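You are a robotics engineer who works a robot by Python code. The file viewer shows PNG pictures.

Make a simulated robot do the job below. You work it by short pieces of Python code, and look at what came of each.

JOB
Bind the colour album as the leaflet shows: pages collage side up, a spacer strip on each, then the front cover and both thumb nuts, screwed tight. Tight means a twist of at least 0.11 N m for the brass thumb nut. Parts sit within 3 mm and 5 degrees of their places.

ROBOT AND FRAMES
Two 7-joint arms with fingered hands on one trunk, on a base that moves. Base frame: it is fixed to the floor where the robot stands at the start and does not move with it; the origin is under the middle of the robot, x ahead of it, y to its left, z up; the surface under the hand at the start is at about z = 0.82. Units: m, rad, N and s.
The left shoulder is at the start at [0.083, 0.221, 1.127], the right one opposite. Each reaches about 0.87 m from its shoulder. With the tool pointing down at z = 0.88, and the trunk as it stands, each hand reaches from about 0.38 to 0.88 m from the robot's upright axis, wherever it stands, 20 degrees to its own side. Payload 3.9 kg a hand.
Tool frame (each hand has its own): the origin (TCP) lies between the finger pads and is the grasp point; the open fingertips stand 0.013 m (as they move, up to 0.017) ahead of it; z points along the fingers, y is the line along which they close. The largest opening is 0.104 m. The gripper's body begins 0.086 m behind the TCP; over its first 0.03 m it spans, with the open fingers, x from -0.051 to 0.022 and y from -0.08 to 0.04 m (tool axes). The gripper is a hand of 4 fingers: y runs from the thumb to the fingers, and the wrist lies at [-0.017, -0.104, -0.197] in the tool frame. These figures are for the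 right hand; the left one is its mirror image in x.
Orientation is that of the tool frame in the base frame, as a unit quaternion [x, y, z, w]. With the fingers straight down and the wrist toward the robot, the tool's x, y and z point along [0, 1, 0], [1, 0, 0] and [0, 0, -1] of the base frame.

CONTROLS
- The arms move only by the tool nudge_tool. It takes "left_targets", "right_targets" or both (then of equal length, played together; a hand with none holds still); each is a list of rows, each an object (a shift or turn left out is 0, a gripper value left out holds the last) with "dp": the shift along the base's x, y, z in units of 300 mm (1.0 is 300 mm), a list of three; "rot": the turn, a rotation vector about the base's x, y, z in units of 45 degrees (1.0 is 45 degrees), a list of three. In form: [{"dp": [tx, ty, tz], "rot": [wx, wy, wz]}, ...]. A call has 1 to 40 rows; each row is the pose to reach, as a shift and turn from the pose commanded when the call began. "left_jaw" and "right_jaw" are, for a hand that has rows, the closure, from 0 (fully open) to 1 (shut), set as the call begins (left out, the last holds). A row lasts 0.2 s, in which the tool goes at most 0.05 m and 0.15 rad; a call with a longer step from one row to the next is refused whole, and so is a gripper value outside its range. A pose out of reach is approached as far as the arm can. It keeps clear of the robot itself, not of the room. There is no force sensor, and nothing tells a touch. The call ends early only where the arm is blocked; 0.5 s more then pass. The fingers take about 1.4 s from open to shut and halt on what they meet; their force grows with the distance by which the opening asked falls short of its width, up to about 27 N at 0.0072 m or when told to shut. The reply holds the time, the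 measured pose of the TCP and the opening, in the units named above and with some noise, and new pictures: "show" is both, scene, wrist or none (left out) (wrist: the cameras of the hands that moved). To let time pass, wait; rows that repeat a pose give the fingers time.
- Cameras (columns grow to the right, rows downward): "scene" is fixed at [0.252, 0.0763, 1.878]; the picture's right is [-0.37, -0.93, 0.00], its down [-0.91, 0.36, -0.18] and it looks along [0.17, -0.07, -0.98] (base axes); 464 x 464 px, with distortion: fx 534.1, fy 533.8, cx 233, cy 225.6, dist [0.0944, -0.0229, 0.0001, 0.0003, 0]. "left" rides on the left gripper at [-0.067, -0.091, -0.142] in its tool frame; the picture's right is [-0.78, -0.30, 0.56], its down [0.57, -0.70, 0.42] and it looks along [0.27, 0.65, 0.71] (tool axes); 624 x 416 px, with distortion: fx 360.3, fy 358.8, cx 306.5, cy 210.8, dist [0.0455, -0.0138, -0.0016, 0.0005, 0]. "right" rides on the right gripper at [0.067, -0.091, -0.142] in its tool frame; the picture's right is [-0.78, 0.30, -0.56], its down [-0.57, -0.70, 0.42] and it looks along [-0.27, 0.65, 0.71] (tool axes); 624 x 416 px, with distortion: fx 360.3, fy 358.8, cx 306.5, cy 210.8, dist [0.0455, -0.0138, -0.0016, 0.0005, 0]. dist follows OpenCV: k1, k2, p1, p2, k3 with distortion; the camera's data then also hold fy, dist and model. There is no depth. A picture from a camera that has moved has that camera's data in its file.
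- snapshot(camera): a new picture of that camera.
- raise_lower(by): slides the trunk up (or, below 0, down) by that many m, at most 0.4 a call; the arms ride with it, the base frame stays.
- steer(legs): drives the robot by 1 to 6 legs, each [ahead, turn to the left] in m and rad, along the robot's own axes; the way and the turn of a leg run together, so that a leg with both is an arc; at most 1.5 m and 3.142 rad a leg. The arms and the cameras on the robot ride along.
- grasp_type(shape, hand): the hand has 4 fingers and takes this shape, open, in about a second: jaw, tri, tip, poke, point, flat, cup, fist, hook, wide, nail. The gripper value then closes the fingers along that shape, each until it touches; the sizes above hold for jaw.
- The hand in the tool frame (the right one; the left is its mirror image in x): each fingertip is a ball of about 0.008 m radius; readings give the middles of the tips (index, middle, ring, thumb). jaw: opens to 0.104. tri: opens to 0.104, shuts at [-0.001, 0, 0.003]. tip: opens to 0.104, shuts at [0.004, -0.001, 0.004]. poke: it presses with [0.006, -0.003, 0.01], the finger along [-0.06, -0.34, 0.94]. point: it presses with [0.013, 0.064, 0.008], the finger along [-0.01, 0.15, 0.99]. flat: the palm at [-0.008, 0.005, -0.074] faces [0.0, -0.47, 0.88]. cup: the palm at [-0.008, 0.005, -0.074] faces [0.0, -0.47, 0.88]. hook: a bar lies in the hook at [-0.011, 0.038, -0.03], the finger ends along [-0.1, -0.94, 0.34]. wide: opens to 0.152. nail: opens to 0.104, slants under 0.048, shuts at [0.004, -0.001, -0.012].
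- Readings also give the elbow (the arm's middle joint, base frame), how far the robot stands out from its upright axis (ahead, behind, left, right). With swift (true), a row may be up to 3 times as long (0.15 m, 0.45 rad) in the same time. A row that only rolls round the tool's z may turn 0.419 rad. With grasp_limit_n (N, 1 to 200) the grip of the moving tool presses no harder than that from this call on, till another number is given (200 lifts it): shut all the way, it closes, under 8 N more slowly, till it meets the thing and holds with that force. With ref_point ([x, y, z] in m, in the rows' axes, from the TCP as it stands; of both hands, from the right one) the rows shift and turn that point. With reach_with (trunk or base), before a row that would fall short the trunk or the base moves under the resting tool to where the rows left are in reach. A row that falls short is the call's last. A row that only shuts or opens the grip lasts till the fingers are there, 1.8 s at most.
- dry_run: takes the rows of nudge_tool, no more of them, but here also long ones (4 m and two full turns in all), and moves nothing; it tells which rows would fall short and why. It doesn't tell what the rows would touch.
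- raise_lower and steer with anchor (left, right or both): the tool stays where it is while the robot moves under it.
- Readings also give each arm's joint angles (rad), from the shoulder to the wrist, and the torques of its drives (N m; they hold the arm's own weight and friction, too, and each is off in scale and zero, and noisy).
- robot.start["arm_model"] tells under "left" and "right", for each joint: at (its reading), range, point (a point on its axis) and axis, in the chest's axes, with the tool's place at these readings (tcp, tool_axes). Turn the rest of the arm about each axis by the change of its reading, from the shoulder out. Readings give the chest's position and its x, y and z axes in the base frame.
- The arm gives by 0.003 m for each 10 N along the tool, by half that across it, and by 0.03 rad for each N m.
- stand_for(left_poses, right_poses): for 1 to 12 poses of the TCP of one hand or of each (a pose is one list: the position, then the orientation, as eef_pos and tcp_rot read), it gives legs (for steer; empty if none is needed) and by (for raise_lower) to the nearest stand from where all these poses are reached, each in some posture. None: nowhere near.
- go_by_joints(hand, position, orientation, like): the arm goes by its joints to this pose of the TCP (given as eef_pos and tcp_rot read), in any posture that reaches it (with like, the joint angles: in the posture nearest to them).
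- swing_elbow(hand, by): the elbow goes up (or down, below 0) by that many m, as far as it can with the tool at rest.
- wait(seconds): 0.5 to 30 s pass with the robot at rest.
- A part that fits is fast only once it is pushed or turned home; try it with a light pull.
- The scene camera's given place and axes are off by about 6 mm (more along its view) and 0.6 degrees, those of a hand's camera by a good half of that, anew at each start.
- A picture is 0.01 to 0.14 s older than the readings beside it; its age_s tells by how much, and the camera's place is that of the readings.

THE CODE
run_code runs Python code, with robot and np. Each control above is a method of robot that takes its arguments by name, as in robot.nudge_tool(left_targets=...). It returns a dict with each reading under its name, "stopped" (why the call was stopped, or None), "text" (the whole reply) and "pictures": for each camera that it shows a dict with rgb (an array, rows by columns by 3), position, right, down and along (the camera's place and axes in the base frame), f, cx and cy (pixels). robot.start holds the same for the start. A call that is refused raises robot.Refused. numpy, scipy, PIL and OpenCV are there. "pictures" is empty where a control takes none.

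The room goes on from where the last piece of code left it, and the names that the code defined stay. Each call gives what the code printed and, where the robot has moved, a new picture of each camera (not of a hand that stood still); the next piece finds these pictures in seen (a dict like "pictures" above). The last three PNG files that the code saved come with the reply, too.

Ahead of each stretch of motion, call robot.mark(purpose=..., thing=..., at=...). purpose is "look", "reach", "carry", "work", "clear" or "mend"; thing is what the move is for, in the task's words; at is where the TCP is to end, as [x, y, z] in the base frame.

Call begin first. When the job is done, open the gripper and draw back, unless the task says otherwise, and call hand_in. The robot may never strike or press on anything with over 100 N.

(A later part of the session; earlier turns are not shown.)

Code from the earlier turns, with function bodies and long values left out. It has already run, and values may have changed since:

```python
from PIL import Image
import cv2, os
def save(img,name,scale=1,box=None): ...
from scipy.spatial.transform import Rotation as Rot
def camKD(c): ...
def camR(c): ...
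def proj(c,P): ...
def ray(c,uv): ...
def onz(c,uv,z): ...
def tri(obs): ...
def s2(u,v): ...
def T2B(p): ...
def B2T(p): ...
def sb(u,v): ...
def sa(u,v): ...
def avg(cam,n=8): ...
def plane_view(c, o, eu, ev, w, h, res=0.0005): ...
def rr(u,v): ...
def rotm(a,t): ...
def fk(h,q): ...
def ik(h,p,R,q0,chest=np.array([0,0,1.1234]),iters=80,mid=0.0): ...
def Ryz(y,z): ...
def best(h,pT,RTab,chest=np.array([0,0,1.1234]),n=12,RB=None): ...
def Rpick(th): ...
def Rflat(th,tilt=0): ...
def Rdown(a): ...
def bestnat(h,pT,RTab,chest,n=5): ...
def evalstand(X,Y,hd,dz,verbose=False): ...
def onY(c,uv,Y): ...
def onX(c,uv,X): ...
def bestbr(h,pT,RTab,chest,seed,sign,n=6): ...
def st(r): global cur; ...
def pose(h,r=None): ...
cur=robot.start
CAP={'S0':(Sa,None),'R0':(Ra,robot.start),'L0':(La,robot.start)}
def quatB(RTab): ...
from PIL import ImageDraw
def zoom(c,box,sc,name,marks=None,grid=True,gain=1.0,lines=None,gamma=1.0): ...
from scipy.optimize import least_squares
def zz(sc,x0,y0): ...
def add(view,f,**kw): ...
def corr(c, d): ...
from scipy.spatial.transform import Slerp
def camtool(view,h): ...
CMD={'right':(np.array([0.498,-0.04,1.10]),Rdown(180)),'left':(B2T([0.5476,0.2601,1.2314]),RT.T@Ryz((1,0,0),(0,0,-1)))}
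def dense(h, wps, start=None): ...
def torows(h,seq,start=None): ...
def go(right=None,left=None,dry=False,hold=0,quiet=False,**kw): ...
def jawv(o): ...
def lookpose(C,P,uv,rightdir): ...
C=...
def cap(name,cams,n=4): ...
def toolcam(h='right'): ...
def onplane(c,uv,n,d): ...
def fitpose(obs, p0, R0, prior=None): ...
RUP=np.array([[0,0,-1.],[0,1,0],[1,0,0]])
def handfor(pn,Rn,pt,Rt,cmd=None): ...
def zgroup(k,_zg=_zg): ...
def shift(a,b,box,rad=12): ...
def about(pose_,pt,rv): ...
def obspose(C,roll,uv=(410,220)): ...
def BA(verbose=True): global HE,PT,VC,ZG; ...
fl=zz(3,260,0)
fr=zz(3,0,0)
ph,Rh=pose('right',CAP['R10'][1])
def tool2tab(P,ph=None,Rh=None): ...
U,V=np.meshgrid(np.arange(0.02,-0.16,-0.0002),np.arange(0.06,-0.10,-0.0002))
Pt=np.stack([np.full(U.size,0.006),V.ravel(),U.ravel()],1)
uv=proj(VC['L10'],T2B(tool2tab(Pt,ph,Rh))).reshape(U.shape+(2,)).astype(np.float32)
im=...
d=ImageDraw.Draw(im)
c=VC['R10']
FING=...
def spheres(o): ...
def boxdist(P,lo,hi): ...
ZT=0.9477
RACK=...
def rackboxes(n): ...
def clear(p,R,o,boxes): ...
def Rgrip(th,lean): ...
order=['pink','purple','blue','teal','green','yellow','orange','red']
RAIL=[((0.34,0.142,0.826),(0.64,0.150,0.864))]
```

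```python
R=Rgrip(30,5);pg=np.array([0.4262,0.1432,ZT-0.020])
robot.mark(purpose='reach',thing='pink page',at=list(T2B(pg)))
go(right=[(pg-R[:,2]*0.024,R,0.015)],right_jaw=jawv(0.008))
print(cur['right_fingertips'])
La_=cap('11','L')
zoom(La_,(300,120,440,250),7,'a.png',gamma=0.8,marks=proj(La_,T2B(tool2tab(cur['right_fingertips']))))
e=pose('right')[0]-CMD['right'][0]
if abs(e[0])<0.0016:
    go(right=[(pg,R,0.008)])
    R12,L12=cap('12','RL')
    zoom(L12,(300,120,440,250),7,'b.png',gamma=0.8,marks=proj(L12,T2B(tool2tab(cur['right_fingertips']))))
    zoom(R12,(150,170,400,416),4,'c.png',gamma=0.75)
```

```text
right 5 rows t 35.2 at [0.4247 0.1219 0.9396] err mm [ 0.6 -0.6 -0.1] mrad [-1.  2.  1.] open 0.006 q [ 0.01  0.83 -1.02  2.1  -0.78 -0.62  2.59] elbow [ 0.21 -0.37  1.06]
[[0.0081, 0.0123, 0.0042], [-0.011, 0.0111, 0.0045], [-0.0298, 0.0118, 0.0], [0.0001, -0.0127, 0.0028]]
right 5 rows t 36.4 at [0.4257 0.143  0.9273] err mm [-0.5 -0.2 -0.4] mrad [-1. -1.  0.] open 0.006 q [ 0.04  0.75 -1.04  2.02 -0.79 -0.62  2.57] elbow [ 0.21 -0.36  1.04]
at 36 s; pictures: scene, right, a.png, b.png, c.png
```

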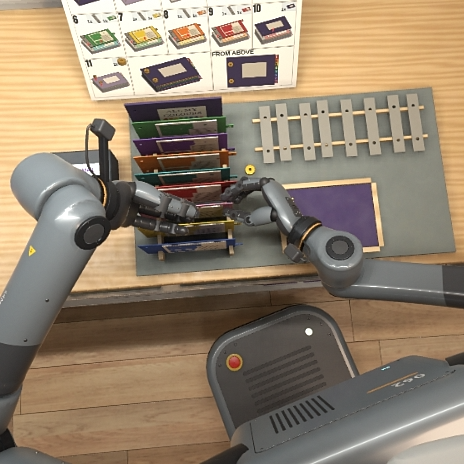

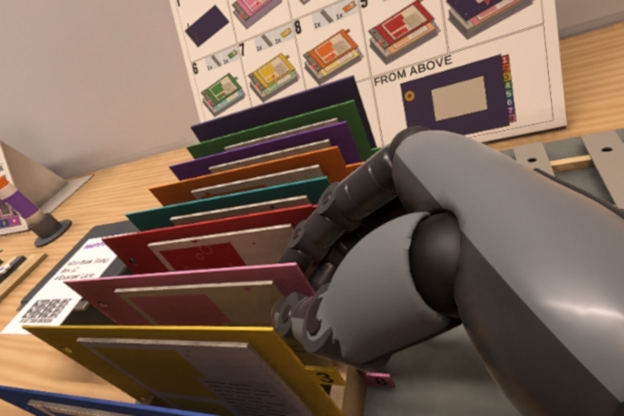

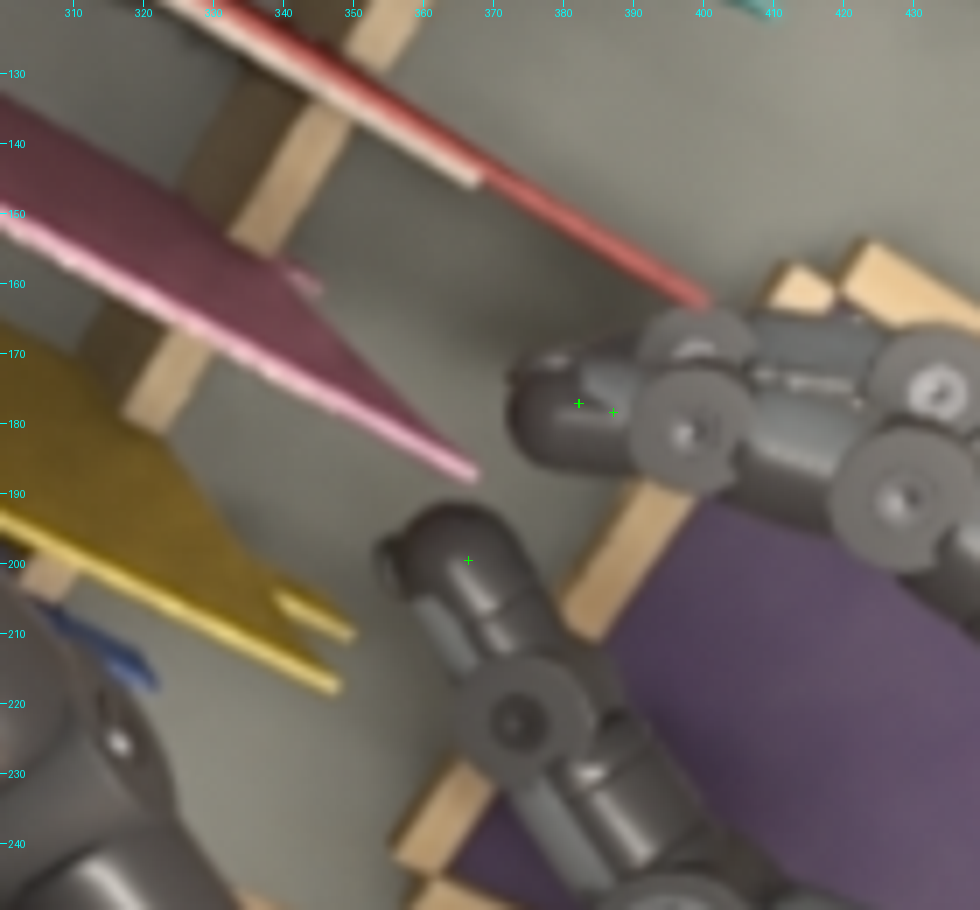

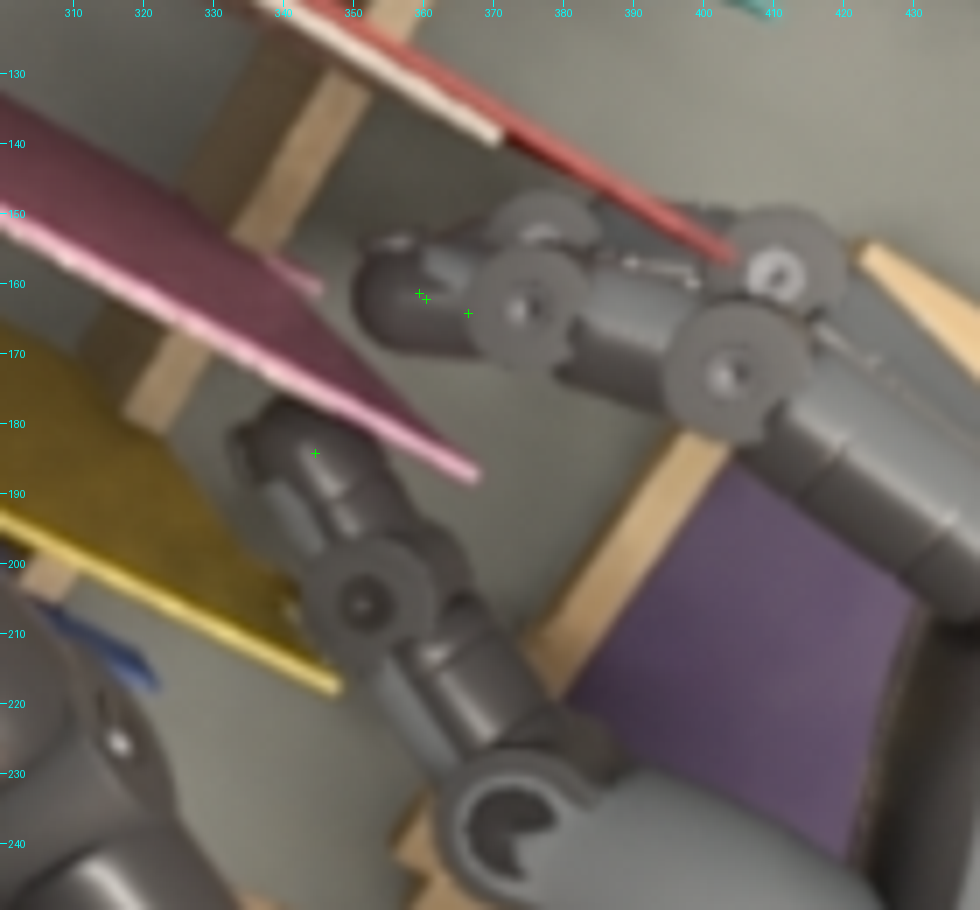

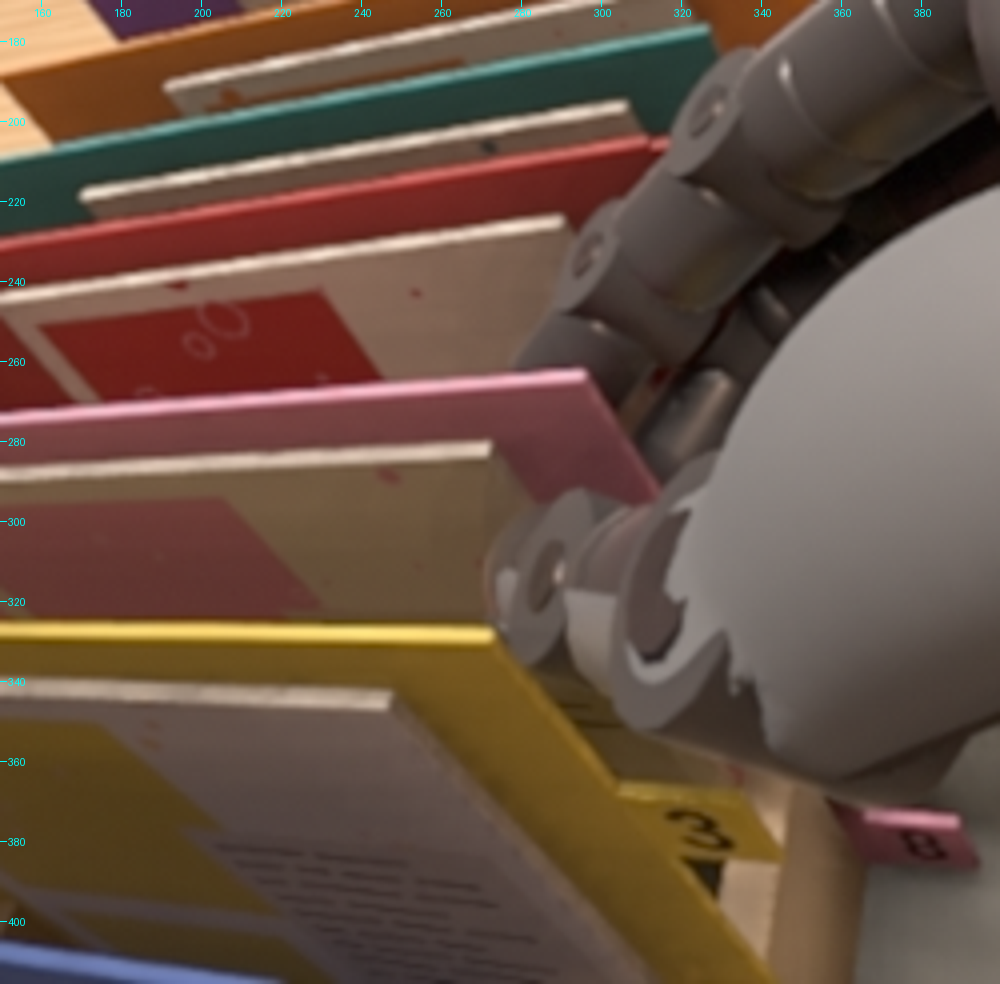

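```python
def Rtilt(t): return Rot.from_euler('x',-np.radians(t)).as_matrix()
POST=np.array([0.406,0.020,0.872])
def carrypath(Xp,hover=0.025,tilt=5,inhand=None):
    p,R=CMD['right']
    if inhand is None: pn,Rn=np.array([Xp,0.2925,ZT-0.06]),RUP
    else: pn,Rn=p+R@inhand[0],R@inhand[1]
    pf,Rf=handfor(pn,Rn,POST+[0,0,hover],Rtilt(tilt))
    mid=Slerp([0,1],Rot.from_matrix([R,Rf]))(0.65).as_matrix()
    up=p+[0,0,0.056]
    return [(p+[0,0,0.03],R,0.012,1.5),(up,R,0.016),((p[0],-0.055,up[2]+0.003),R,0.04),((pf[0],pf[1],0.962),mid,0.035),(pf,Rf,0.03)]
wp=carrypath(0.425)
r=go(right=wp,dry=True)
if 'every row is in reach' in r['text']:
    go(right=[(CMD['right'][0],None,0.02)],right_jaw=1.0)
    print(cur['right_fingertips'])
    robot.mark(purpose='carry',thing='pink page',at=list(T2B((0.444,-0.128,0.87))))
    go(right=wp)
    print(cur['right_fingertips'])
    R13,L13,S13=cap('13','RLS',6)
    zoom(R13,(0,150,400,416),3,'a.png',gamma=0.75)
    zoom(L13,(340,140,560,330),5,'b.png',gamma=0.8)
    zoom(S13,(260,165,420,275),7,'c.png')
```

```text
23 rows: every row is in reach
right fingertips at the last pose, as now bent (base frame): [[0.395, -0.251, 0.896], [0.377, -0.255, 0.898], [0.359, -0.263, 0.898], [0.388, -0.249, 0.921]]
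right 2 rows t 37.4 at [0.4256 0.1428 0.9273] err mm [-0.6 -0.4 -0.4] mrad [-3. -0.  2.] open 0.0001 q [ 0.04  0.75 -1.04  2.02 -0.79 -0.62  2.57] elbow [ 0.21 -0.35  1.04]
[[0.0071, 0.0065, 0.0037], [-0.0106, 0.0063, 0.0034], [-0.0307, 0.0022, 0.0009], [-0.0005, -0.006, 0.0013]]
right 23 rows t 43.6 at [ 0.4458 -0.1288  0.9077] err mm [-0.2  0.1 -1.1] mrad [5. 3. 0.] open 0.0001 q [ 0.06  1.34 -0.47  1.89  2.02 -1.23  1.55] elbow [ 0.25 -0.44  1.19]
[[0.0071, 0.0065, 0.0037], [-0.0115, 0.0047, 0.0048], [-0.0289, -0.0007, -0.0009], [-0.0001, -0.0055, 0.0022]]
at 44 s; pictures: scene, right, a.png, b.png, c.png
```

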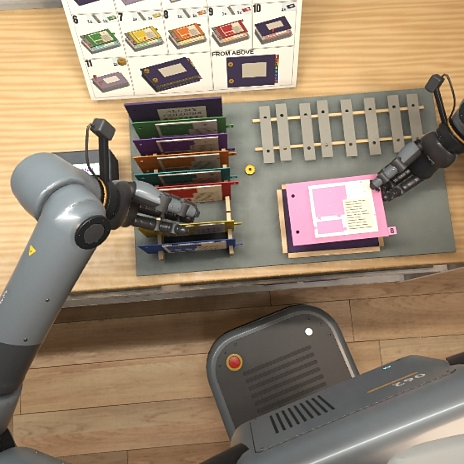

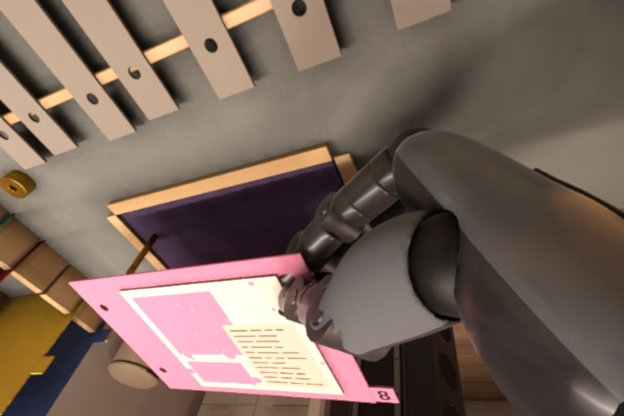

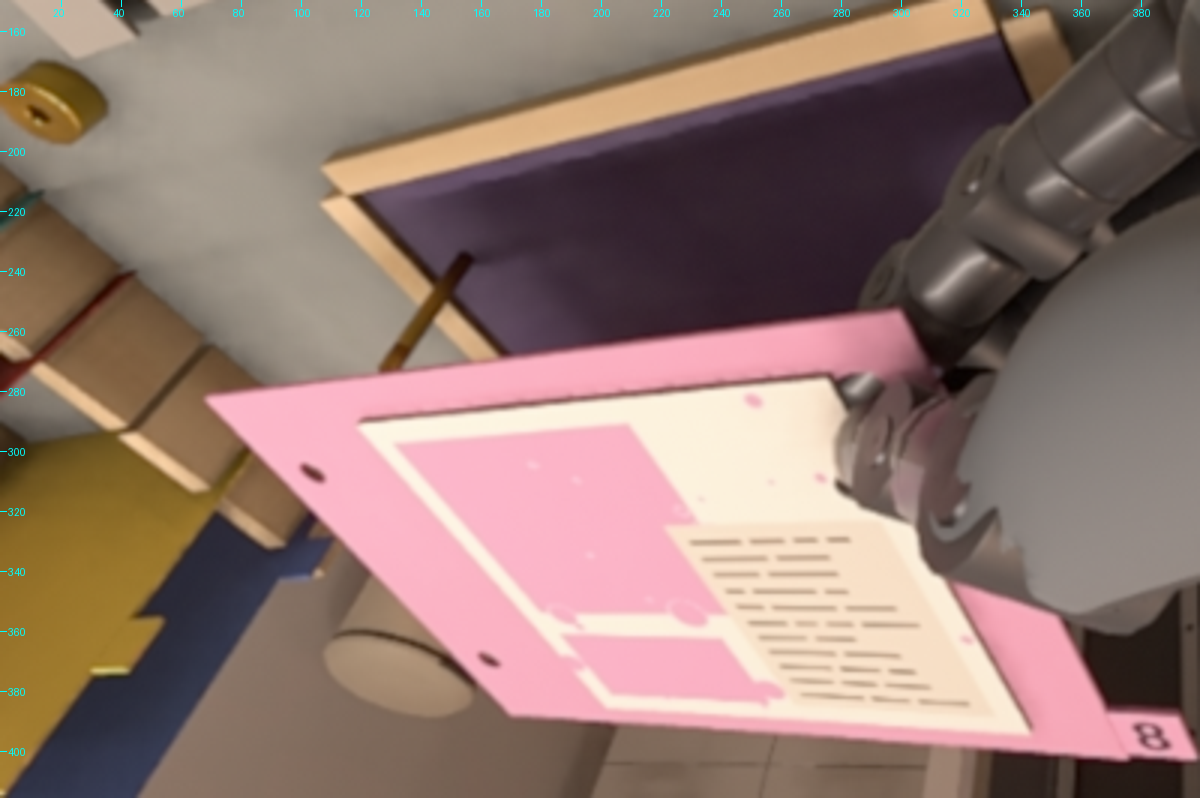

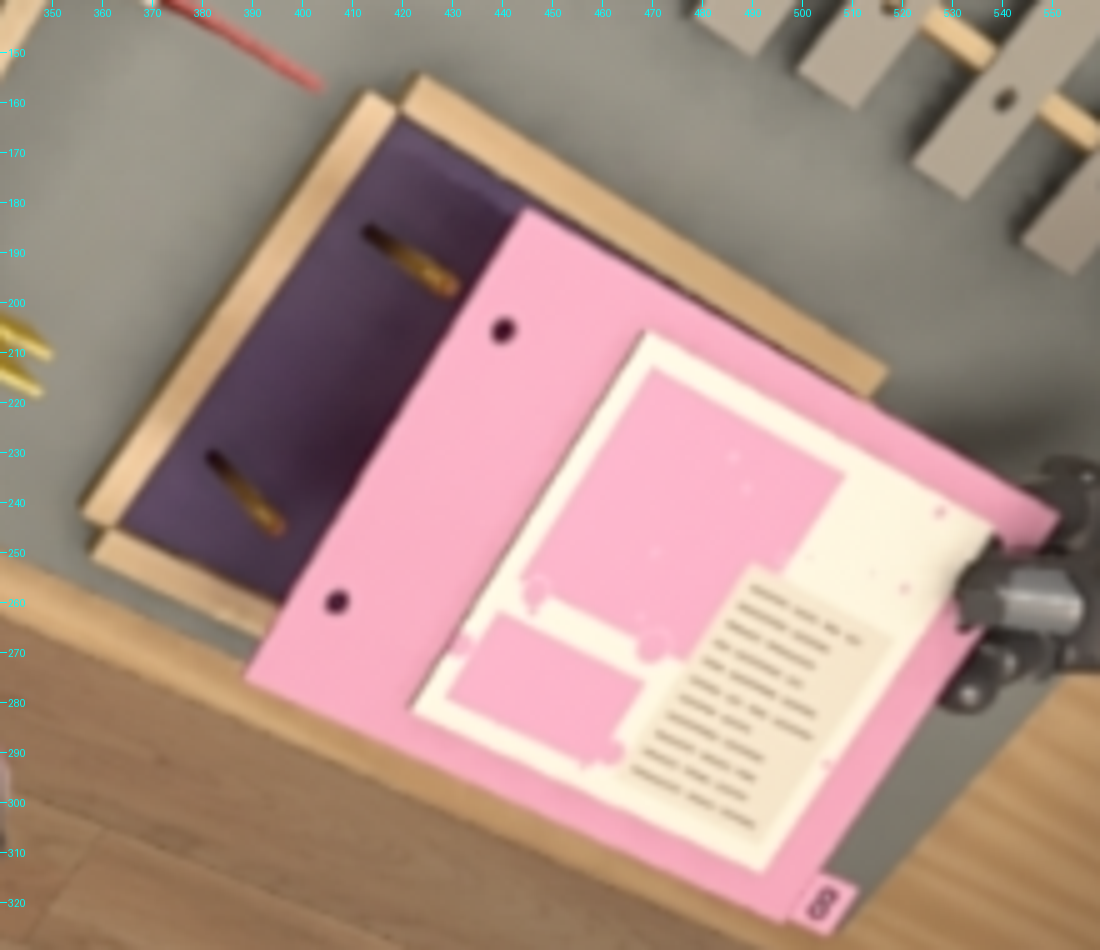

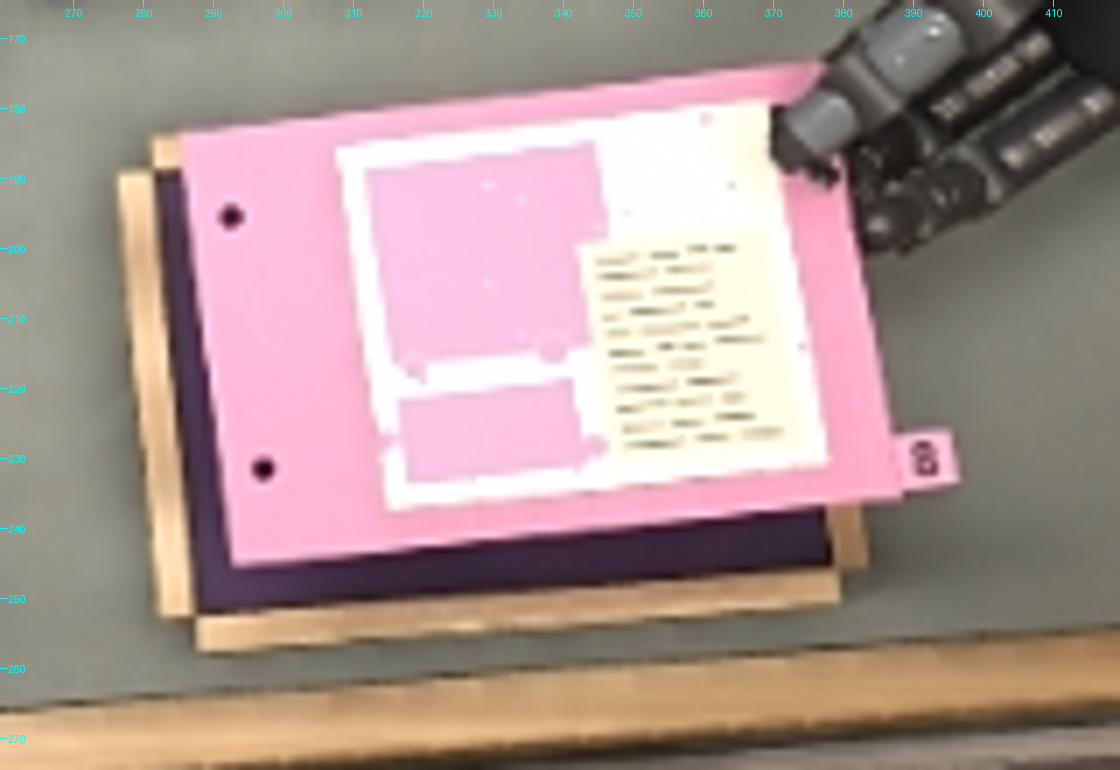

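```python
def blob(c,uv,r,it=4):
    A=np.asarray(c['rgb'],float);u,v=uv
    for k in range(it):
        w=int(np.ceil(r*1.9))+1;x0,y0=int(round(u))-w,int(round(v))-w
        if x0<0 or y0<0 or x0+2*w+1>A.shape[1] or y0+2*w+1>A.shape[0]: return None
        pa=A[y0:y0+2*w+1,x0:x0+2*w+1];X,Y=np.meshgrid(np.arange(x0,x0+2*w+1),np.arange(y0,y0+2*w+1))
        d=np.hypot(X-u,Y-v);ring=(d>r*1.45)&(d<r*1.9+.5)
        bg=np.median(pa[ring],0);m=np.linalg.norm(pa-bg,axis=2);top=np.percentile(m[d<r*1.1],80)
        wgt=np.clip((m/top-0.2)/0.6,0,1)*np.clip(r*1.5-d+.5,0,1)
        u,v=(wgt*X).sum()/wgt.sum(),(wgt*Y).sum()/wgt.sum()
    return np.array([u,v]),wgt.sum(),top
one=lambda x,y:(x,y)
fR,fL,fS=zz(3,0,150),zz(5,340,140),zz(7,260,165)
for k in ['h%dn'%i for i in range(1,8)]: print(k,proj(R13,T2B(PT[k]))[0],end=' ')
hb={}
for nm,c,f_,a,b,r_ in (('R13',R13,fR,(313,473),(489,659),4),('L13',L13,fL,(503,330),(337,601),3),('S13',S13,fS,(231,216),(263,468),2)):
    hb[nm]=[blob(c,f_(*a),r_),blob(c,f_(*b),r_)];print(nm,hb[nm])
    add(nm,one,qF=hb[nm][0][0],qN=hb[nm][1][0])
add('R13',fR,jFl=(321,165),jLf=(320,201),jTL=(355,195),pFb=(466,259),nut1=(37,114),qTL=(205,398),qTR=(899,311),qBL=(511,716),qBR=(1129,760),kTL=(360,421),kTR=(829,377),kBR=(1031,734),kBL=(607,707))
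add('L13',fL,qTL=(526,206),qBL=(243,680),qTR=(1060,514),qBR=(783,924),kTL=(646,330),kBL=(412,708),kBR=(762,872),pFb=(371,234),pFt=(450,288),pNb=(214,458),pNt=(277,527),jTL=(399,111),jLf=(370,90),jFl=(423,73),jBL=(113,527),jLn=(82,510),jNl=(90,555),jFr=(889,370))
add('S13',fS,qTL=(180,135),qBL=(233,567),qBR=(903,496),kTL=(335,148),kBL=(389,511),kBR=(829,461),kTR=(770,102))
for i,uv in enumerate([(3,135),(34,117),(93,99),(135,72),(211,45),(299,7)]):
    pr=[np.linalg.norm(proj(R13,T2B(PT['h%dn'%j]))[0]-uv) for j in range(1,9)]; j=int(np.argmin(pr))+1; print(uv,j,round(min(pr),1))
    if i in (2,4):
        b=blob(R13,uv,7); print(b); add('R13',one,**{'h%dn'%j:b[0]})
for k in ('h1n','h1f','h2f','h3n','h4f','h5n','h6n'):
    b=blob(L13,proj(L13,T2B(PT[k]))[0],2.5); add('L13',one,**{k:b[0]})
BA()
print({k:PT[k] for k in PT if k[0] in 'qkp'})
```

```text
h1n [  3.7873 134.0132] h2n [ 34.1377 116.0845] h3n [92.1073 97.5176] h4n [133.508   71.4173] h5n [209.9444  43.871 ] h6n [296.7561   5.1744] h7n [407.658  -49.5241] R13 [(array([103.7727, 307.3107]), np.float64(30.043354414772228), np.float64(234.17170813078357)), (array([162.4892, 369.5712]), np.float64(24.47204903236949), np.float64(163.95335504182853))]
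L13 [(array([440.2055, 205.6619]), np.float64(20.42822266919408), np.float64(256.36887187785385)), (array([406.9785, 259.9878]), np.float64(18.970420492457592), np.float64(237.06246216694763))]
S13 [(array([292.5888, 195.5069]), np.float64(8.072276521902765), np.float64(290.89039554825837)), (array([297.1036, 231.552 ]), np.float64(7.290502793864795), np.float64(300.2442292904599))]
(3, 135) 1 1.3
(34, 117) 2 0.9
(93, 99) 3 1.7
(array([92.0076, 98.4251]), np.float64(90.57768501950913), np.float64(166.5704865455288))
(135, 72) 4 1.6
(211, 45) 5 1.5
(array([210.6108,  44.929 ]), np.float64(141.8928312731048), np.float64(199.86058939843952))
(299, 7) 6 2.9
cost 94.6743470545448 17 2
S [-0.0039  0.0024  0.0112 -0.0058 -0.0001 -0.0027]
R [ 0.0045 -0.0038  0.0026 -0.0029 -0.0068  0.001 ]
L [-0.0022  0.0037 -0.0051  0.0053  0.0001  0.0034]
{'zsp': 0.839, 'zj': 0.8345, 'zm': 0.8262, 'ztl': 0.9478, 'zpb': 0.833, 'zpt': 0.872, 'zb': 0.8646}
L0 rms 0.36 worst tl3 0.7 [ 0.0002 -0.0001  0.0004  0.0004 -0.0009 -0.0001]
L1 rms 0.44 worst mTL 1.1 [-0.0005  0.0006 -0.0004 -0.     -0.0005 -0.0002]
L10 rms 0.31 worst tl4 1.3 [-0.0002 -0.0002  0.0003 -0.0003  0.0005 -0.0004]
L13 rms 0.2 worst jBL 0.4 [ 0.0003 -0.     -0.0005  0.0004  0.0009  0.0012]
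R0 rms 0.16 worst lBR 0.3 [ 0.0001 -0.0001  0.0001  0.0003 -0.0003  0.0005]
R1 rms 0.2 worst lD 0.4 [-0.0002 -0.     -0.0005 -0.     -0.0011  0.0006]
R10 rms 0.52 worst jTL 1.0 [-0.0002 -0.     -0.0004  0.0001  0.0006  0.0005]
R13 rms 0.41 worst jTL 1.6 [-0.0003 -0.0004  0.0006  0.0003  0.0003 -0.0007]
R2 rms 0.33 worst pNt 0.7 [ 0.0001  0.0001 -0.0003 -0.     -0.0002 -0.0008]
R3 rms 0.13 worst jRf 0.2 [ 0.0001 -0.0004 -0.0002  0.0001  0.0003  0.0009]
R4 rms 0.39 worst tl0 1.0 [ 0.0006 -0.      0.0002  0.0006  0.0014 -0.0015]
R5 rms 0.36 worst tl0 0.8 [ 0.0001  0.0007  0.0006 -0.0017 -0.0018  0.0006]
S0 rms 0.3 worst lBL 0.8 [ 0.  0. -0. -0.  0. -0.]
S13 rms 0.27 worst kTL 0.5 [-0. -0.  0.  0. -0. -0.]
{'kBL': array([ 0.3565, -0.0086,  0.9129]), 'kBR': array([ 0.359 , -0.1202,  0.92  ]), 'kTL': array([ 0.4554, -0.0072,  0.9006]), 'kTR': array([ 0.4578, -0.1194,  0.9085]), 'pFb': array([0.4408, 0.0198, 0.8329]), 'pFt': array([0.4408, 0.0199, 0.8721]), 'pNb': array([0.3708, 0.0199, 0.833 ]), 'pNt': array([0.3709, 0.0199, 0.8719]), 'qBL': array([0.3452, 0.0324, 0.9098]), 'qBR': array([ 0.3489, -0.1373,  0.9204]), 'qF': array([0.4399, 0.0227, 0.8993]), 'qN': array([0.3704, 0.0219, 0.9072]), 'qTL': array([0.4643, 0.0341, 0.8957]), 'qTR': array([ 0.468 , -0.1358,  0.9065])}
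at 44 s; pictures: none, as the robot has not moved
```

```python
from scipy.ndimage import map_coordinates, gaussian_filter1d
def seg(a,b,n,z=0.0,m=0.04):
    a=np.r_[a,z];b=np.r_[b,z];s=np.linspace(m,1-m,n)[:,None];t=(b-a)/np.linalg.norm(b-a)
    return a+(b-a)*s,np.tile(t,(n,1))
def circ(cx,cy,r,n=16,z=0.0):
    a=np.arange(n)*2*np.pi/n
    return np.c_[cx+r*np.cos(a),cy+r*np.sin(a),np.full(n,z)],np.c_[-np.sin(a),np.cos(a),np.zeros(n)]
def plate(hx,yl,yr,r,tab=None):
    E={'L':seg((-hx,yl),(hx,yl),30),'F':seg((hx,yl),(hx,yr),30 if yl-yr>.05 else 8,m=.04 if yl-yr>.05 else .15),'N':seg((-hx,yr),(-hx,yl),30 if yl-yr>.05 else 8,m=.04 if yl-yr>.05 else .15),'R':seg((hx,yr),(-hx,yr),30),'hF':circ(.035,0,r),'hN':circ(-.035,0,r)}
    if tab:
        P_,T_=E['R'];k=(P_[:,0]>hx-.0146*tab-.004)&(P_[:,0]<hx-.0146*(tab-1)+.003);E['R']=(P_[~k],T_[~k])
    return E
def handmask(c,Pw,o,h='right',ph=None,Rh=None,pad=0.003):
    # True where the sight line to a point passes the hand (capsule model)
    if ph is None: ph,Rh=pose(h)
    S,_=spheres(o)
    ex=[(x,y,z,r) for x in(-.034,-.012,.008) for y,z,r in[(.02,-.09,.016),(0,-.10,.018),(-.025,-.112,.02),(-.05,-.125,.024)]]+[(-.017,-.065,-.145,.042),(-.017,-.09,-.175,.045),(-.017,-.104,-.197,.05),(.067,-.091,-.142,.022),(.04,-.09,-.15,.012),(.012,-.03,-.07,.017),(.012,-.035,-.09,.019)]
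    S=np.vstack([S,ex]);C=ph+S[:,:3]@Rh.T;cp=B2T(c['position'])
    keep=np.linalg.norm(C-cp,axis=1)>S[:,3]+0.012;C=C[keep];rr_=S[keep,3]
    d=Pw-cp;L=np.linalg.norm(d,axis=1);d/=L[:,None]
    t=(C-cp)@d.T;dist=np.sqrt(np.maximum(((C-cp)**2).sum(1)[:,None]-t**2,0))
    return ((dist<rr_[:,None]+pad)&(t>0)&(t<L[None]+rr_[:,None])).any(0)
def edgemeas(c,uv,nrm,w):
    A=np.asarray(c['rgb'],float);s=np.arange(-w-1.5,w+1.51,0.25);tg=np.c_[-nrm[:,1],nrm[:,0]]
    pr=0
    for k in(-.6,0,.6):
        Q=uv[:,None]+nrm[:,None]*s[None,:,None]+tg[:,None]*k
        pr=pr+np.stack([map_coordinates(A[...,j],[Q[...,1],Q[...,0]],order=1,mode='nearest') for j in range(3)],-1)/3
    g=np.linalg.norm(gaussian_filter1d(pr,2.2,axis=1,order=1,mode='nearest'),axis=2)*4
    sc=g*np.exp(-0.5*(s/(w*1.2))**2)*(np.abs(s)<=w)
    i=sc.argmax(1);n=np.arange(len(i))
    for k in range(4):
        i=np.clip(i+(g[n,np.minimum(i+1,len(s)-1)]>g[n,i]).astype(int)-(g[n,np.maximum(i-1,0)]>g[n,i]).astype(int),1,len(s)-2)
    a,b,cc=g[n,i-1],g[n,i],g[n,i+1];off=s[i]+0.25*0.5*(a-cc)/np.minimum(a-2*b+cc,-1e-6)
    ok=(b>=a)&(b>=cc)&(b>6)&(np.abs(off)<w+.3)&(uv[:,0]>3)&(uv[:,1]>3)&(uv[:,0]<A.shape[1]-4)&(uv[:,1]<A.shape[0]-4)
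    return off,ok,b
def fitplate(cams,E,p0,R0,o=0.0,ws=(6,4,2.5,1.5,1.2),free=(),prior=None,skip=(),mask=True,verbose=True,sig=None):
    # cams: dict name->camera; names in 'free' get their own small pose correction
    p,R=np.array(p0,float),R0;names=[k for k in E];lab=np.concatenate([[k]*len(E[k][0]) for k in names])
    P_=np.vstack([E[k][0] for k in names]);T_=np.vstack([E[k][1] for k in names]);dc={k:np.zeros(6) for k in free}
    for w in ws:
        M={}
        for k,c in cams.items():
            c2=corr(c,dc[k]) if k in free else c
            Pw=p+P_@R.T;uv=proj(c2,T2B(Pw));t=proj(c2,T2B(Pw+1e-4*T_@R.T))-uv;t/=np.linalg.norm(t,axis=1)[:,None];nr=np.c_[t[:,1],-t[:,0]]
            ww=w*{'S':.6,'L':1,'R':1.5}[k[0]];off,ok,b=edgemeas(c,uv,nr,max(ww,1.0))
            if mask: ok&=~handmask(c2,Pw,o)
            for s_ in skip:
                if s_[0]==k: ok&=~np.isin(lab,s_[1:])
            if w>2.6 or k[0]=='S': ok&=~np.isin(lab,['hF','hN']) if w>2.6 else True
            M[k]=(ok,uv+nr*off[:,None],nr,np.minimum(b/25,1)*np.where(np.isin(lab,['hF','hN']),0.7,1))
        def res(x,split=False):
            Rr=Rot.from_rotvec(x[3:6]).as_matrix()@R;pp=p+x[:3];out={}
            for k,c in cams.items():
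                ok,q,nr,wt=M[k]
                if k in free: j=6+6*list(free).index(k);c=corr(c,x[j:j+6])
                e=((proj(c,T2B(pp+P_[ok]@Rr.T))-q[ok])*nr[ok]).sum(1)
                out[k]=e if split else e*wt[ok]/max(0.25,w*0.12)
            if split: return out
            ex=[x[6+6*j:12+6*j]/np.array([.0007]*3+[.002]*3)*3 for j in range(len(free))]
            if prior is not None: ex.append(np.r_[pp-p0,Rot.from_matrix(Rr@R0.T).as_rotvec()]/np.array(prior))
            e=np.concatenate(list(out.values()));e=np.sign(e)*np.sqrt(np.log1p(e*e)+1e-18)
            return np.concatenate([e]+ex)
        x=least_squares(res,np.concatenate([np.zeros(6)]+[dc[k] for k in free]),x_scale=1e-3,max_nfev=15).x
        e=res(x,True);p=p+x[:3];R=Rot.from_rotvec(x[3:6]).as_matrix()@R
        for j,k in enumerate(free): dc[k]=x[6+6*j:12+6*j]
    if verbose:
        for k in cams:
            l=lab[M[k][0]];print('  ',k,' '.join('%s:%d %.2f/%.2f'%(n,(l==n).sum(),np.median(e[k][l==n]),np.std(e[k][l==n])) for n in names if (l==n).sum()>1),np.round(dc[k]*1e3,1) if k in free else '')
    return p,R,dc
def outline(c,E,p,R): return [proj(c,T2B(p+E[k][0]@R.T)) for k in E]
def show(p,R):
    hF,hN=p+R[:,0]*.035,p-R[:,0]*.035
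    print('pose',p,'deg',np.round(Rot.from_matrix(R).as_rotvec()*57.3,2),'far-post mm',np.round((hF-PF)*1e3,2),'near-post mm',np.round((hN-PN)*1e3,2))
PF,PN=PT['pFt'].copy(),PT['pNt'].copy()
p0=(PT['qF']+PT['qN'])/2;R0=Ryz(PT['qTL']+PT['qBL']-PT['qTR']-PT['qBR'],np.cross(PT['qTL']-PT['qBL'],PT['qTL']-PT['qTR']))
show(p0,R0)
for k in PT:
    if k[0] in 'qk': print(k,R0.T@(PT[k]-p0))
cams={'L':VC['L13'],'S':VC['S13'],'R':VC['R13']}
for yl,r_ in((0.011,0.0035),(0.011,0.00325)):
    EP=plate(.06,yl,yl-.17,r_,8)
    pp,Rp,dc=fitplate(cams,EP,p0,R0);show(pp,Rp)
```

```text
pose [0.4051 0.0223 0.9033] deg [-3.71  6.72  1.02] far-post mm [-0.92  2.9  27.1 ] near-post mm [-0.46  1.91 35.53]
kBL [-0.0498 -0.0304  0.0018]
kBR [-0.0498 -0.1423  0.0019]
kTL [ 0.0498 -0.0304  0.0013]
kTR [ 0.0497 -0.1429  0.002 ]
qBL [-0.0601  0.0109  0.0001]
qBR [-0.0601 -0.1592 -0.0001]
qF [ 0.035  -0.0001  0.0001]
qN [-0.035   0.0001 -0.0001]
qTL [0.0598 0.0109 0.0001]
qTR [ 0.0598 -0.1594  0.0001]
   L L:30 -0.18/0.18 F:30 0.02/0.16 N:30 -0.09/0.06 R:18 -0.14/0.06 hF:16 -0.79/0.14 hN:16 -0.67/0.08 
   S L:30 0.11/0.13 F:30 -0.04/0.13 N:30 -0.08/0.11 R:17 -0.14/0.11 hF:16 -0.36/0.24 hN:16 -0.52/0.10 
   R L:30 -0.10/0.11 F:30 -0.06/0.21 N:30 0.09/0.14 R:4 -1.43/0.14 hF:16 -0.66/0.30 hN:16 -0.55/0.28 
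pose [0.4051 0.0225 0.9033] deg [-3.68  6.52  1.08] far-post mm [-0.98  3.12 27.3 ] near-post mm [-0.55  2.04 35.48]
   L L:30 -0.19/0.18 F:30 0.02/0.16 N:30 -0.09/0.06 R:18 -0.13/0.06 hF:16 -0.56/0.12 hN:16 -0.46/0.08 
   S L:30 0.10/0.13 F:30 -0.04/0.13 N:30 -0.08/0.11 R:17 -0.14/0.11 hF:16 -0.22/0.23 hN:16 -0.39/0.10 
   R L:30 -0.12/0.11 F:30 -0.06/0.21 N:30 0.08/0.14 R:4 -1.39/0.12 hF:16 -0.42/0.25 hN:16 -0.36/0.23 
pose [0.4051 0.0225 0.9033] deg [-3.68  6.52  1.07] far-post mm [-0.96  3.1  27.29] near-post mm [-0.53  2.03 35.47]
at 44 s; pictures: none, as the robot has not moved
```

```python
def postedges(c,Pb,z0,z1,r=0.0022,n=12):
    cp=B2T(c['position']);d=np.array([*(Pb[:2]-cp[:2]),0]);d/=np.linalg.norm(d);l=np.array([-d[1],d[0],0]);out=[]
    for sg in(1,-1):
        Pw=np.c_[np.full(n,Pb[0]),np.full(n,Pb[1]),np.linspace(z0,z1,n)]+sg*r*l
        uv=proj(c,T2B(Pw));t=proj(c,T2B(Pw+[0,0,1e-4]))-uv;t/=np.linalg.norm(t,axis=1)[:,None];nr=np.c_[t[:,1],-t[:,0]]
        k=((proj(c,T2B(Pw+1e-4*l))-uv)*nr).sum(1)/1e-4
        off,ok,b=edgemeas(c,uv,nr,min(2.0,abs(k[0])*r*.8)); out.append((sg*r+off/k)*1e3)
    return np.round((out[0]-out[1]),1),np.round((out[0]+out[1])/2,1)
print(postedges(VC['R10'],PF,0.84,0.871))
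print(postedges(VC['R13'],PF,0.836,0.868))
print(postedges(VC['L13'],PF,0.84,0.871));print(postedges(VC['L13'],PN,0.84,0.871))
print(postedges(VC['R2'],PF,0.84,0.871));print(postedges(VC['R2'],PN,0.84,0.871))
def circfit(c,C,ex,ey,r):
    for it in range(4):
        a=np.arange(24)*2*np.pi/24;u=np.outer(np.cos(a),ex)+np.outer(np.sin(a),ey);tt=np.outer(-np.sin(a),ex)+np.outer(np.cos(a),ey)
        Pw=C+r*u;uv=proj(c,T2B(Pw));t=proj(c,T2B(Pw+1e-4*tt))-uv;t/=np.linalg.norm(t,axis=1)[:,None];nr=np.c_[t[:,1],-t[:,0]]
        k=((proj(c,T2B(Pw+1e-4*u))-uv)*nr).sum(1)/1e-4;off,ok,b=edgemeas(c,uv,nr,2.5)
        x=np.linalg.lstsq((np.c_[np.cos(a),np.sin(a),np.ones(24)]*k[:,None])[ok],off[ok],rcond=None)[0];C=C+x[0]*np.array(ex)+x[1]*np.array(ey);r+=x[2]
    return C,2*r
print('spacer hole',circfit(VC['R13'],PT['h5n'],(1,0,0),(0,1,0),.003),circfit(VC['R3'],PT['h5n'],(1,0,0),(0,1,0),.003))
print('page hole',circfit(VC['R13'],pp+Rp[:,0]*.035,Rp[:,0],Rp[:,1],.003))
zoom(VC['R13'],(0,160,50,210),14,'a.png',gamma=0.75)
zoom(VC['R13'],(160,0,270,110),8,'b.png',gamma=0.75)
```

```text
(array([4.3, 4.2, 4.2, 4. , 4.6, 4.3, 4.3, 3.3, 4.1, 4.7, 5. , 3.5]), array([-0.4, -0.4, -0.4, -0.3,  0.3,  0.3,  0.5, -0.1, -0.1, -0.1, -0.2, -0.7]))
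(array([4.5, 4.5, 4.3, 5.2, 4.4, 4.5, 4.4, 4.5, 4.5, 4.4, 4.4, 4.5]), array([-0.3, -0.3, -0.1, -0. , -0.3, -0.3, -0.3, -0.2, -0.3, -0.2, -0.2, -0.2]))
(array([4.5, 4.6, 4.5, 4.3, 5. , 5.3, 5.4, 4.5, 3.8, 3.9, 4.6, 4.1]), array([-0.2, -0.2, -0.1, -0. , -0.1, -0. ,  0.1,  0.3,  0.1,  0.1,  0. ,  0.1]))
(array([4.4, 4.6, 4.6, 4.4, 4.5, 4.8, 4.9, 4.2, 3.5, 3.3, 3.9, 4.4]), array([-0.3, -0.3, -0.2, -0.2, -0.3, -0.2, -0.3, -0.7, -0.6, -0.4, -0.1, -0. ]))
(array([4.4, 4.4, 4.4, 4.3, 4.3, 4.3, 4.3, 4.1, 4. , 4.3, 6.7, 4.4]), array([ 0. ,  0. , -0. , -0. ,  0. ,  0.1,  0.1,  0.2,  0.3,  0.2, -0.9, -1. ]))
(array([4.3, 4.3, 4.3, 4.1, 4.2, 4.2, 4.1, 4. , 7.8, 7.1, 6.3, 5.4]), array([ 0.2,  0.1,  0.2,  0.2,  0.3,  0.3,  0.5,  0.7, -1.2, -1.1, -0.8, -0.4]))
spacer hole (array([ 0.5498, -0.1101,  0.839 ]), np.float64(0.006366168700027889)) (array([ 0.5498, -0.1101,  0.839 ]), np.float64(0.00626603970962595))
page hole (array([0.44  , 0.0227, 0.8993]), np.float64(0.005725966377435779))
at 44 s; pictures: a.png, b.png
```

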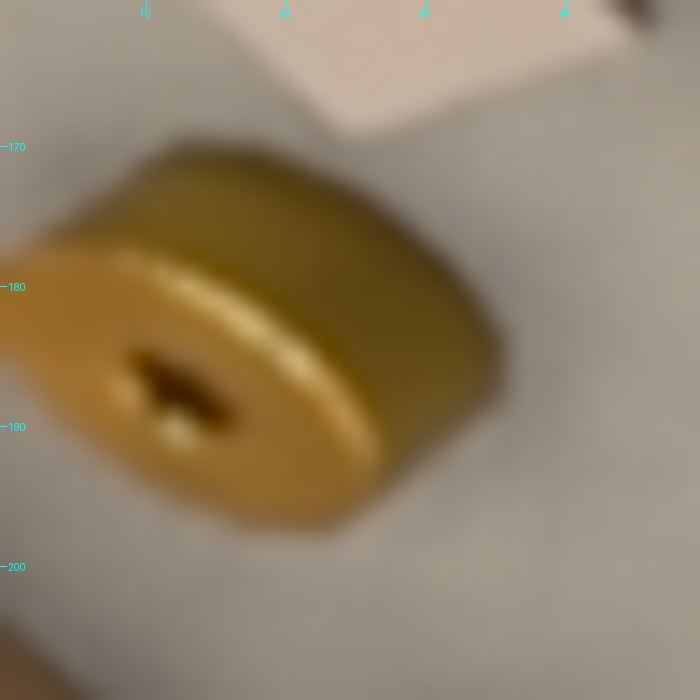

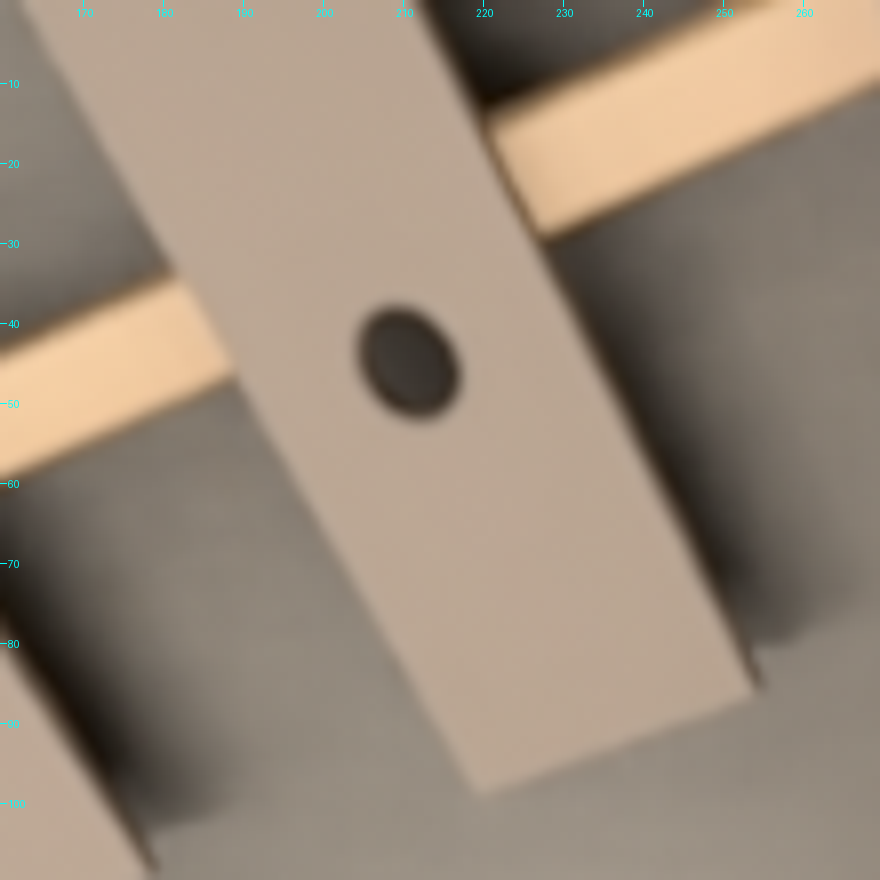

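```python
LREF=VC['L13']
ANCH=[PT['jTL'],PT['jBL'],PT['nut1']]+[B2T(onz(LREF,uv,z)[0]) for uv,z in [((440,77),.836),((475,26),.836),((320,178),.8646),((384,75),.8646),((402,44),.8646),((565,8),.826)]]+[PT[k] for k in('h8n','h7n','h6f','h5f','h4n','h3f','h2f','h1n')]
def trackL(c,verbose=False):
    A=np.array(ANCH);uv0=proj(LREF,T2B(A));obs=[]
    for P_,uv in zip(A,uv0):
        x,y=int(round(uv[0])),int(round(uv[1]));h=7
        if x-h<0 or y-h<0 or x+h+8>624: continue
        s,d=shift(LREF,c,(x-h,y-h,x+h+1,y+h+1),6)
        if s>0.93: obs.append((P_,uv+d))
    base=dict(LREF);base['rgb']=c['rgb']
    Pw=T2B([o[0] for o in obs]);q=np.array([o[1] for o in obs])
    def res(x):
        e=(proj(corr(base,x),Pw)-q).ravel()/0.12
        return np.r_[np.sign(e)*np.sqrt(np.log1p(e*e)+1e-18),x/np.array([.0007]*3+[.003]*3)]
    d0=np.median(q-proj(base,Pw),0);x=least_squares(res,np.array([0,0,0,d0[1]/380,-d0[0]/380,0]),x_scale=1e-3).x
    out=corr(base,x)
    if verbose: print('  trackL n',len(obs),'shift',np.round(d0,2),'res',np.round(np.abs(proj(out,Pw)-q).max(1),2))
    return out
NCAP=[20]
def look(cams='RLS',n=5,verbose=False):
    NCAP[0]+=1;out={}
    for h in cams:
        c=cap(str(NCAP[0]),h,n)
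        out[h]=trackL(c,verbose) if h=='L' else c
    return out
EP=plate(.06,.011,-.159,.0029,8)
PART=[pp,Rp]
def movepart(pt,Rt,step=0.008,via=(),**kw):
    wps=[]
    for v in list(via)+[(pt,Rt)]:
        ph,Rh=handfor(PART[0],PART[1],np.array(v[0]),v[1]); wps.append((ph,Rh,v[2] if len(v)>2 else step))
    go(right=wps,**kw); PART[0],PART[1]=np.array(pt),Rt
def viewpart(C,E,name='a.png'):
    ims=[]
    for k,sc,w in (('L',7,52),('S',10,36),('R',4,91)):
        if k not in C: continue
        c=C[k];u,v=proj(c,T2B(PART[0]))[0];mk=[tuple(x)+((255,0,0),) for x in proj(c,T2B([PF,PN]))]+[tuple(x) for x in proj(c,T2B([PART[0]+PART[1][:,0]*s for s in(.035,-.035)]))]
        ims.append(zoom(c,(u-w*.75,v-w,u+w*.75,v+w),sc,None,marks=mk,grid=False,gamma=.85))
    W=sum(i.width for i in ims);im=Image.new('RGB',(W,max(i.height for i in ims)));x=0
    for i in ims: im.paste(i,(x,0));x+=i.width
    im.save(name)
def measure(E,o=0.0,ws=(4,2.5,1.5,1.2),name='a.png',cams='RLS',**kw):
    global C
    C=look(cams,verbose=True)
    p,R,dc=fitplate(C,E,PART[0],PART[1],o,ws=ws,free=('R',) if 'R' in C else (),**kw)
    if 'R' in C: C['R']=corr(C['R'],dc['R'])
    PART[0],PART[1]=p,R;show(p,R)
    if name: viewpart(C,E,name)
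POST=(PF+PN)/2
movepart(POST+[0,0,0.0048],Rtilt(4))
measure(EP)
```

```text
right 5 rows t 45.0 at [ 0.4448 -0.1319  0.8872] err mm [ 1.3  0.1 -0.4] mrad [-2. -2.  3.] open 0.0001 q [-0.01  1.36 -0.47  1.94  1.93 -1.09  1.51] elbow [ 0.24 -0.45  1.2 ]
  trackL n 17 shift [-0.09 -0.64] res [0.06 0.07 0.07 0.31 0.27 0.04 0.07 0.05 0.28 0.05 0.09 0.06 0.06 0.04 0.09 0.07 0.05]
   R L:30 -0.03/0.09 F:30 -0.06/0.21 N:30 0.02/0.13 hF:16 -0.01/0.23 hN:16 -0.03/0.19 [ 0.1  0.3  0.3 -0.1  0.2  0.2]
   L L:30 -0.11/0.17 F:30 0.17/0.19 N:29 -0.13/0.41 R:18 0.10/0.13 hF:16 -0.28/0.23 hN:16 -0.24/0.11 
   S L:30 0.08/0.11 F:30 -0.38/0.26 N:30 0.14/0.14 R:18 -0.10/0.17 hF:16 0.05/0.48 hN:12 0.27/0.45 
pose [0.4068 0.0193 0.8771] deg [-4.24 -0.68 -0.35] far-post mm [ 0.95 -0.81  5.5 ] near-post mm [ 0.92 -0.43  4.86]
at 45 s; pictures: scene, right, a.png
```

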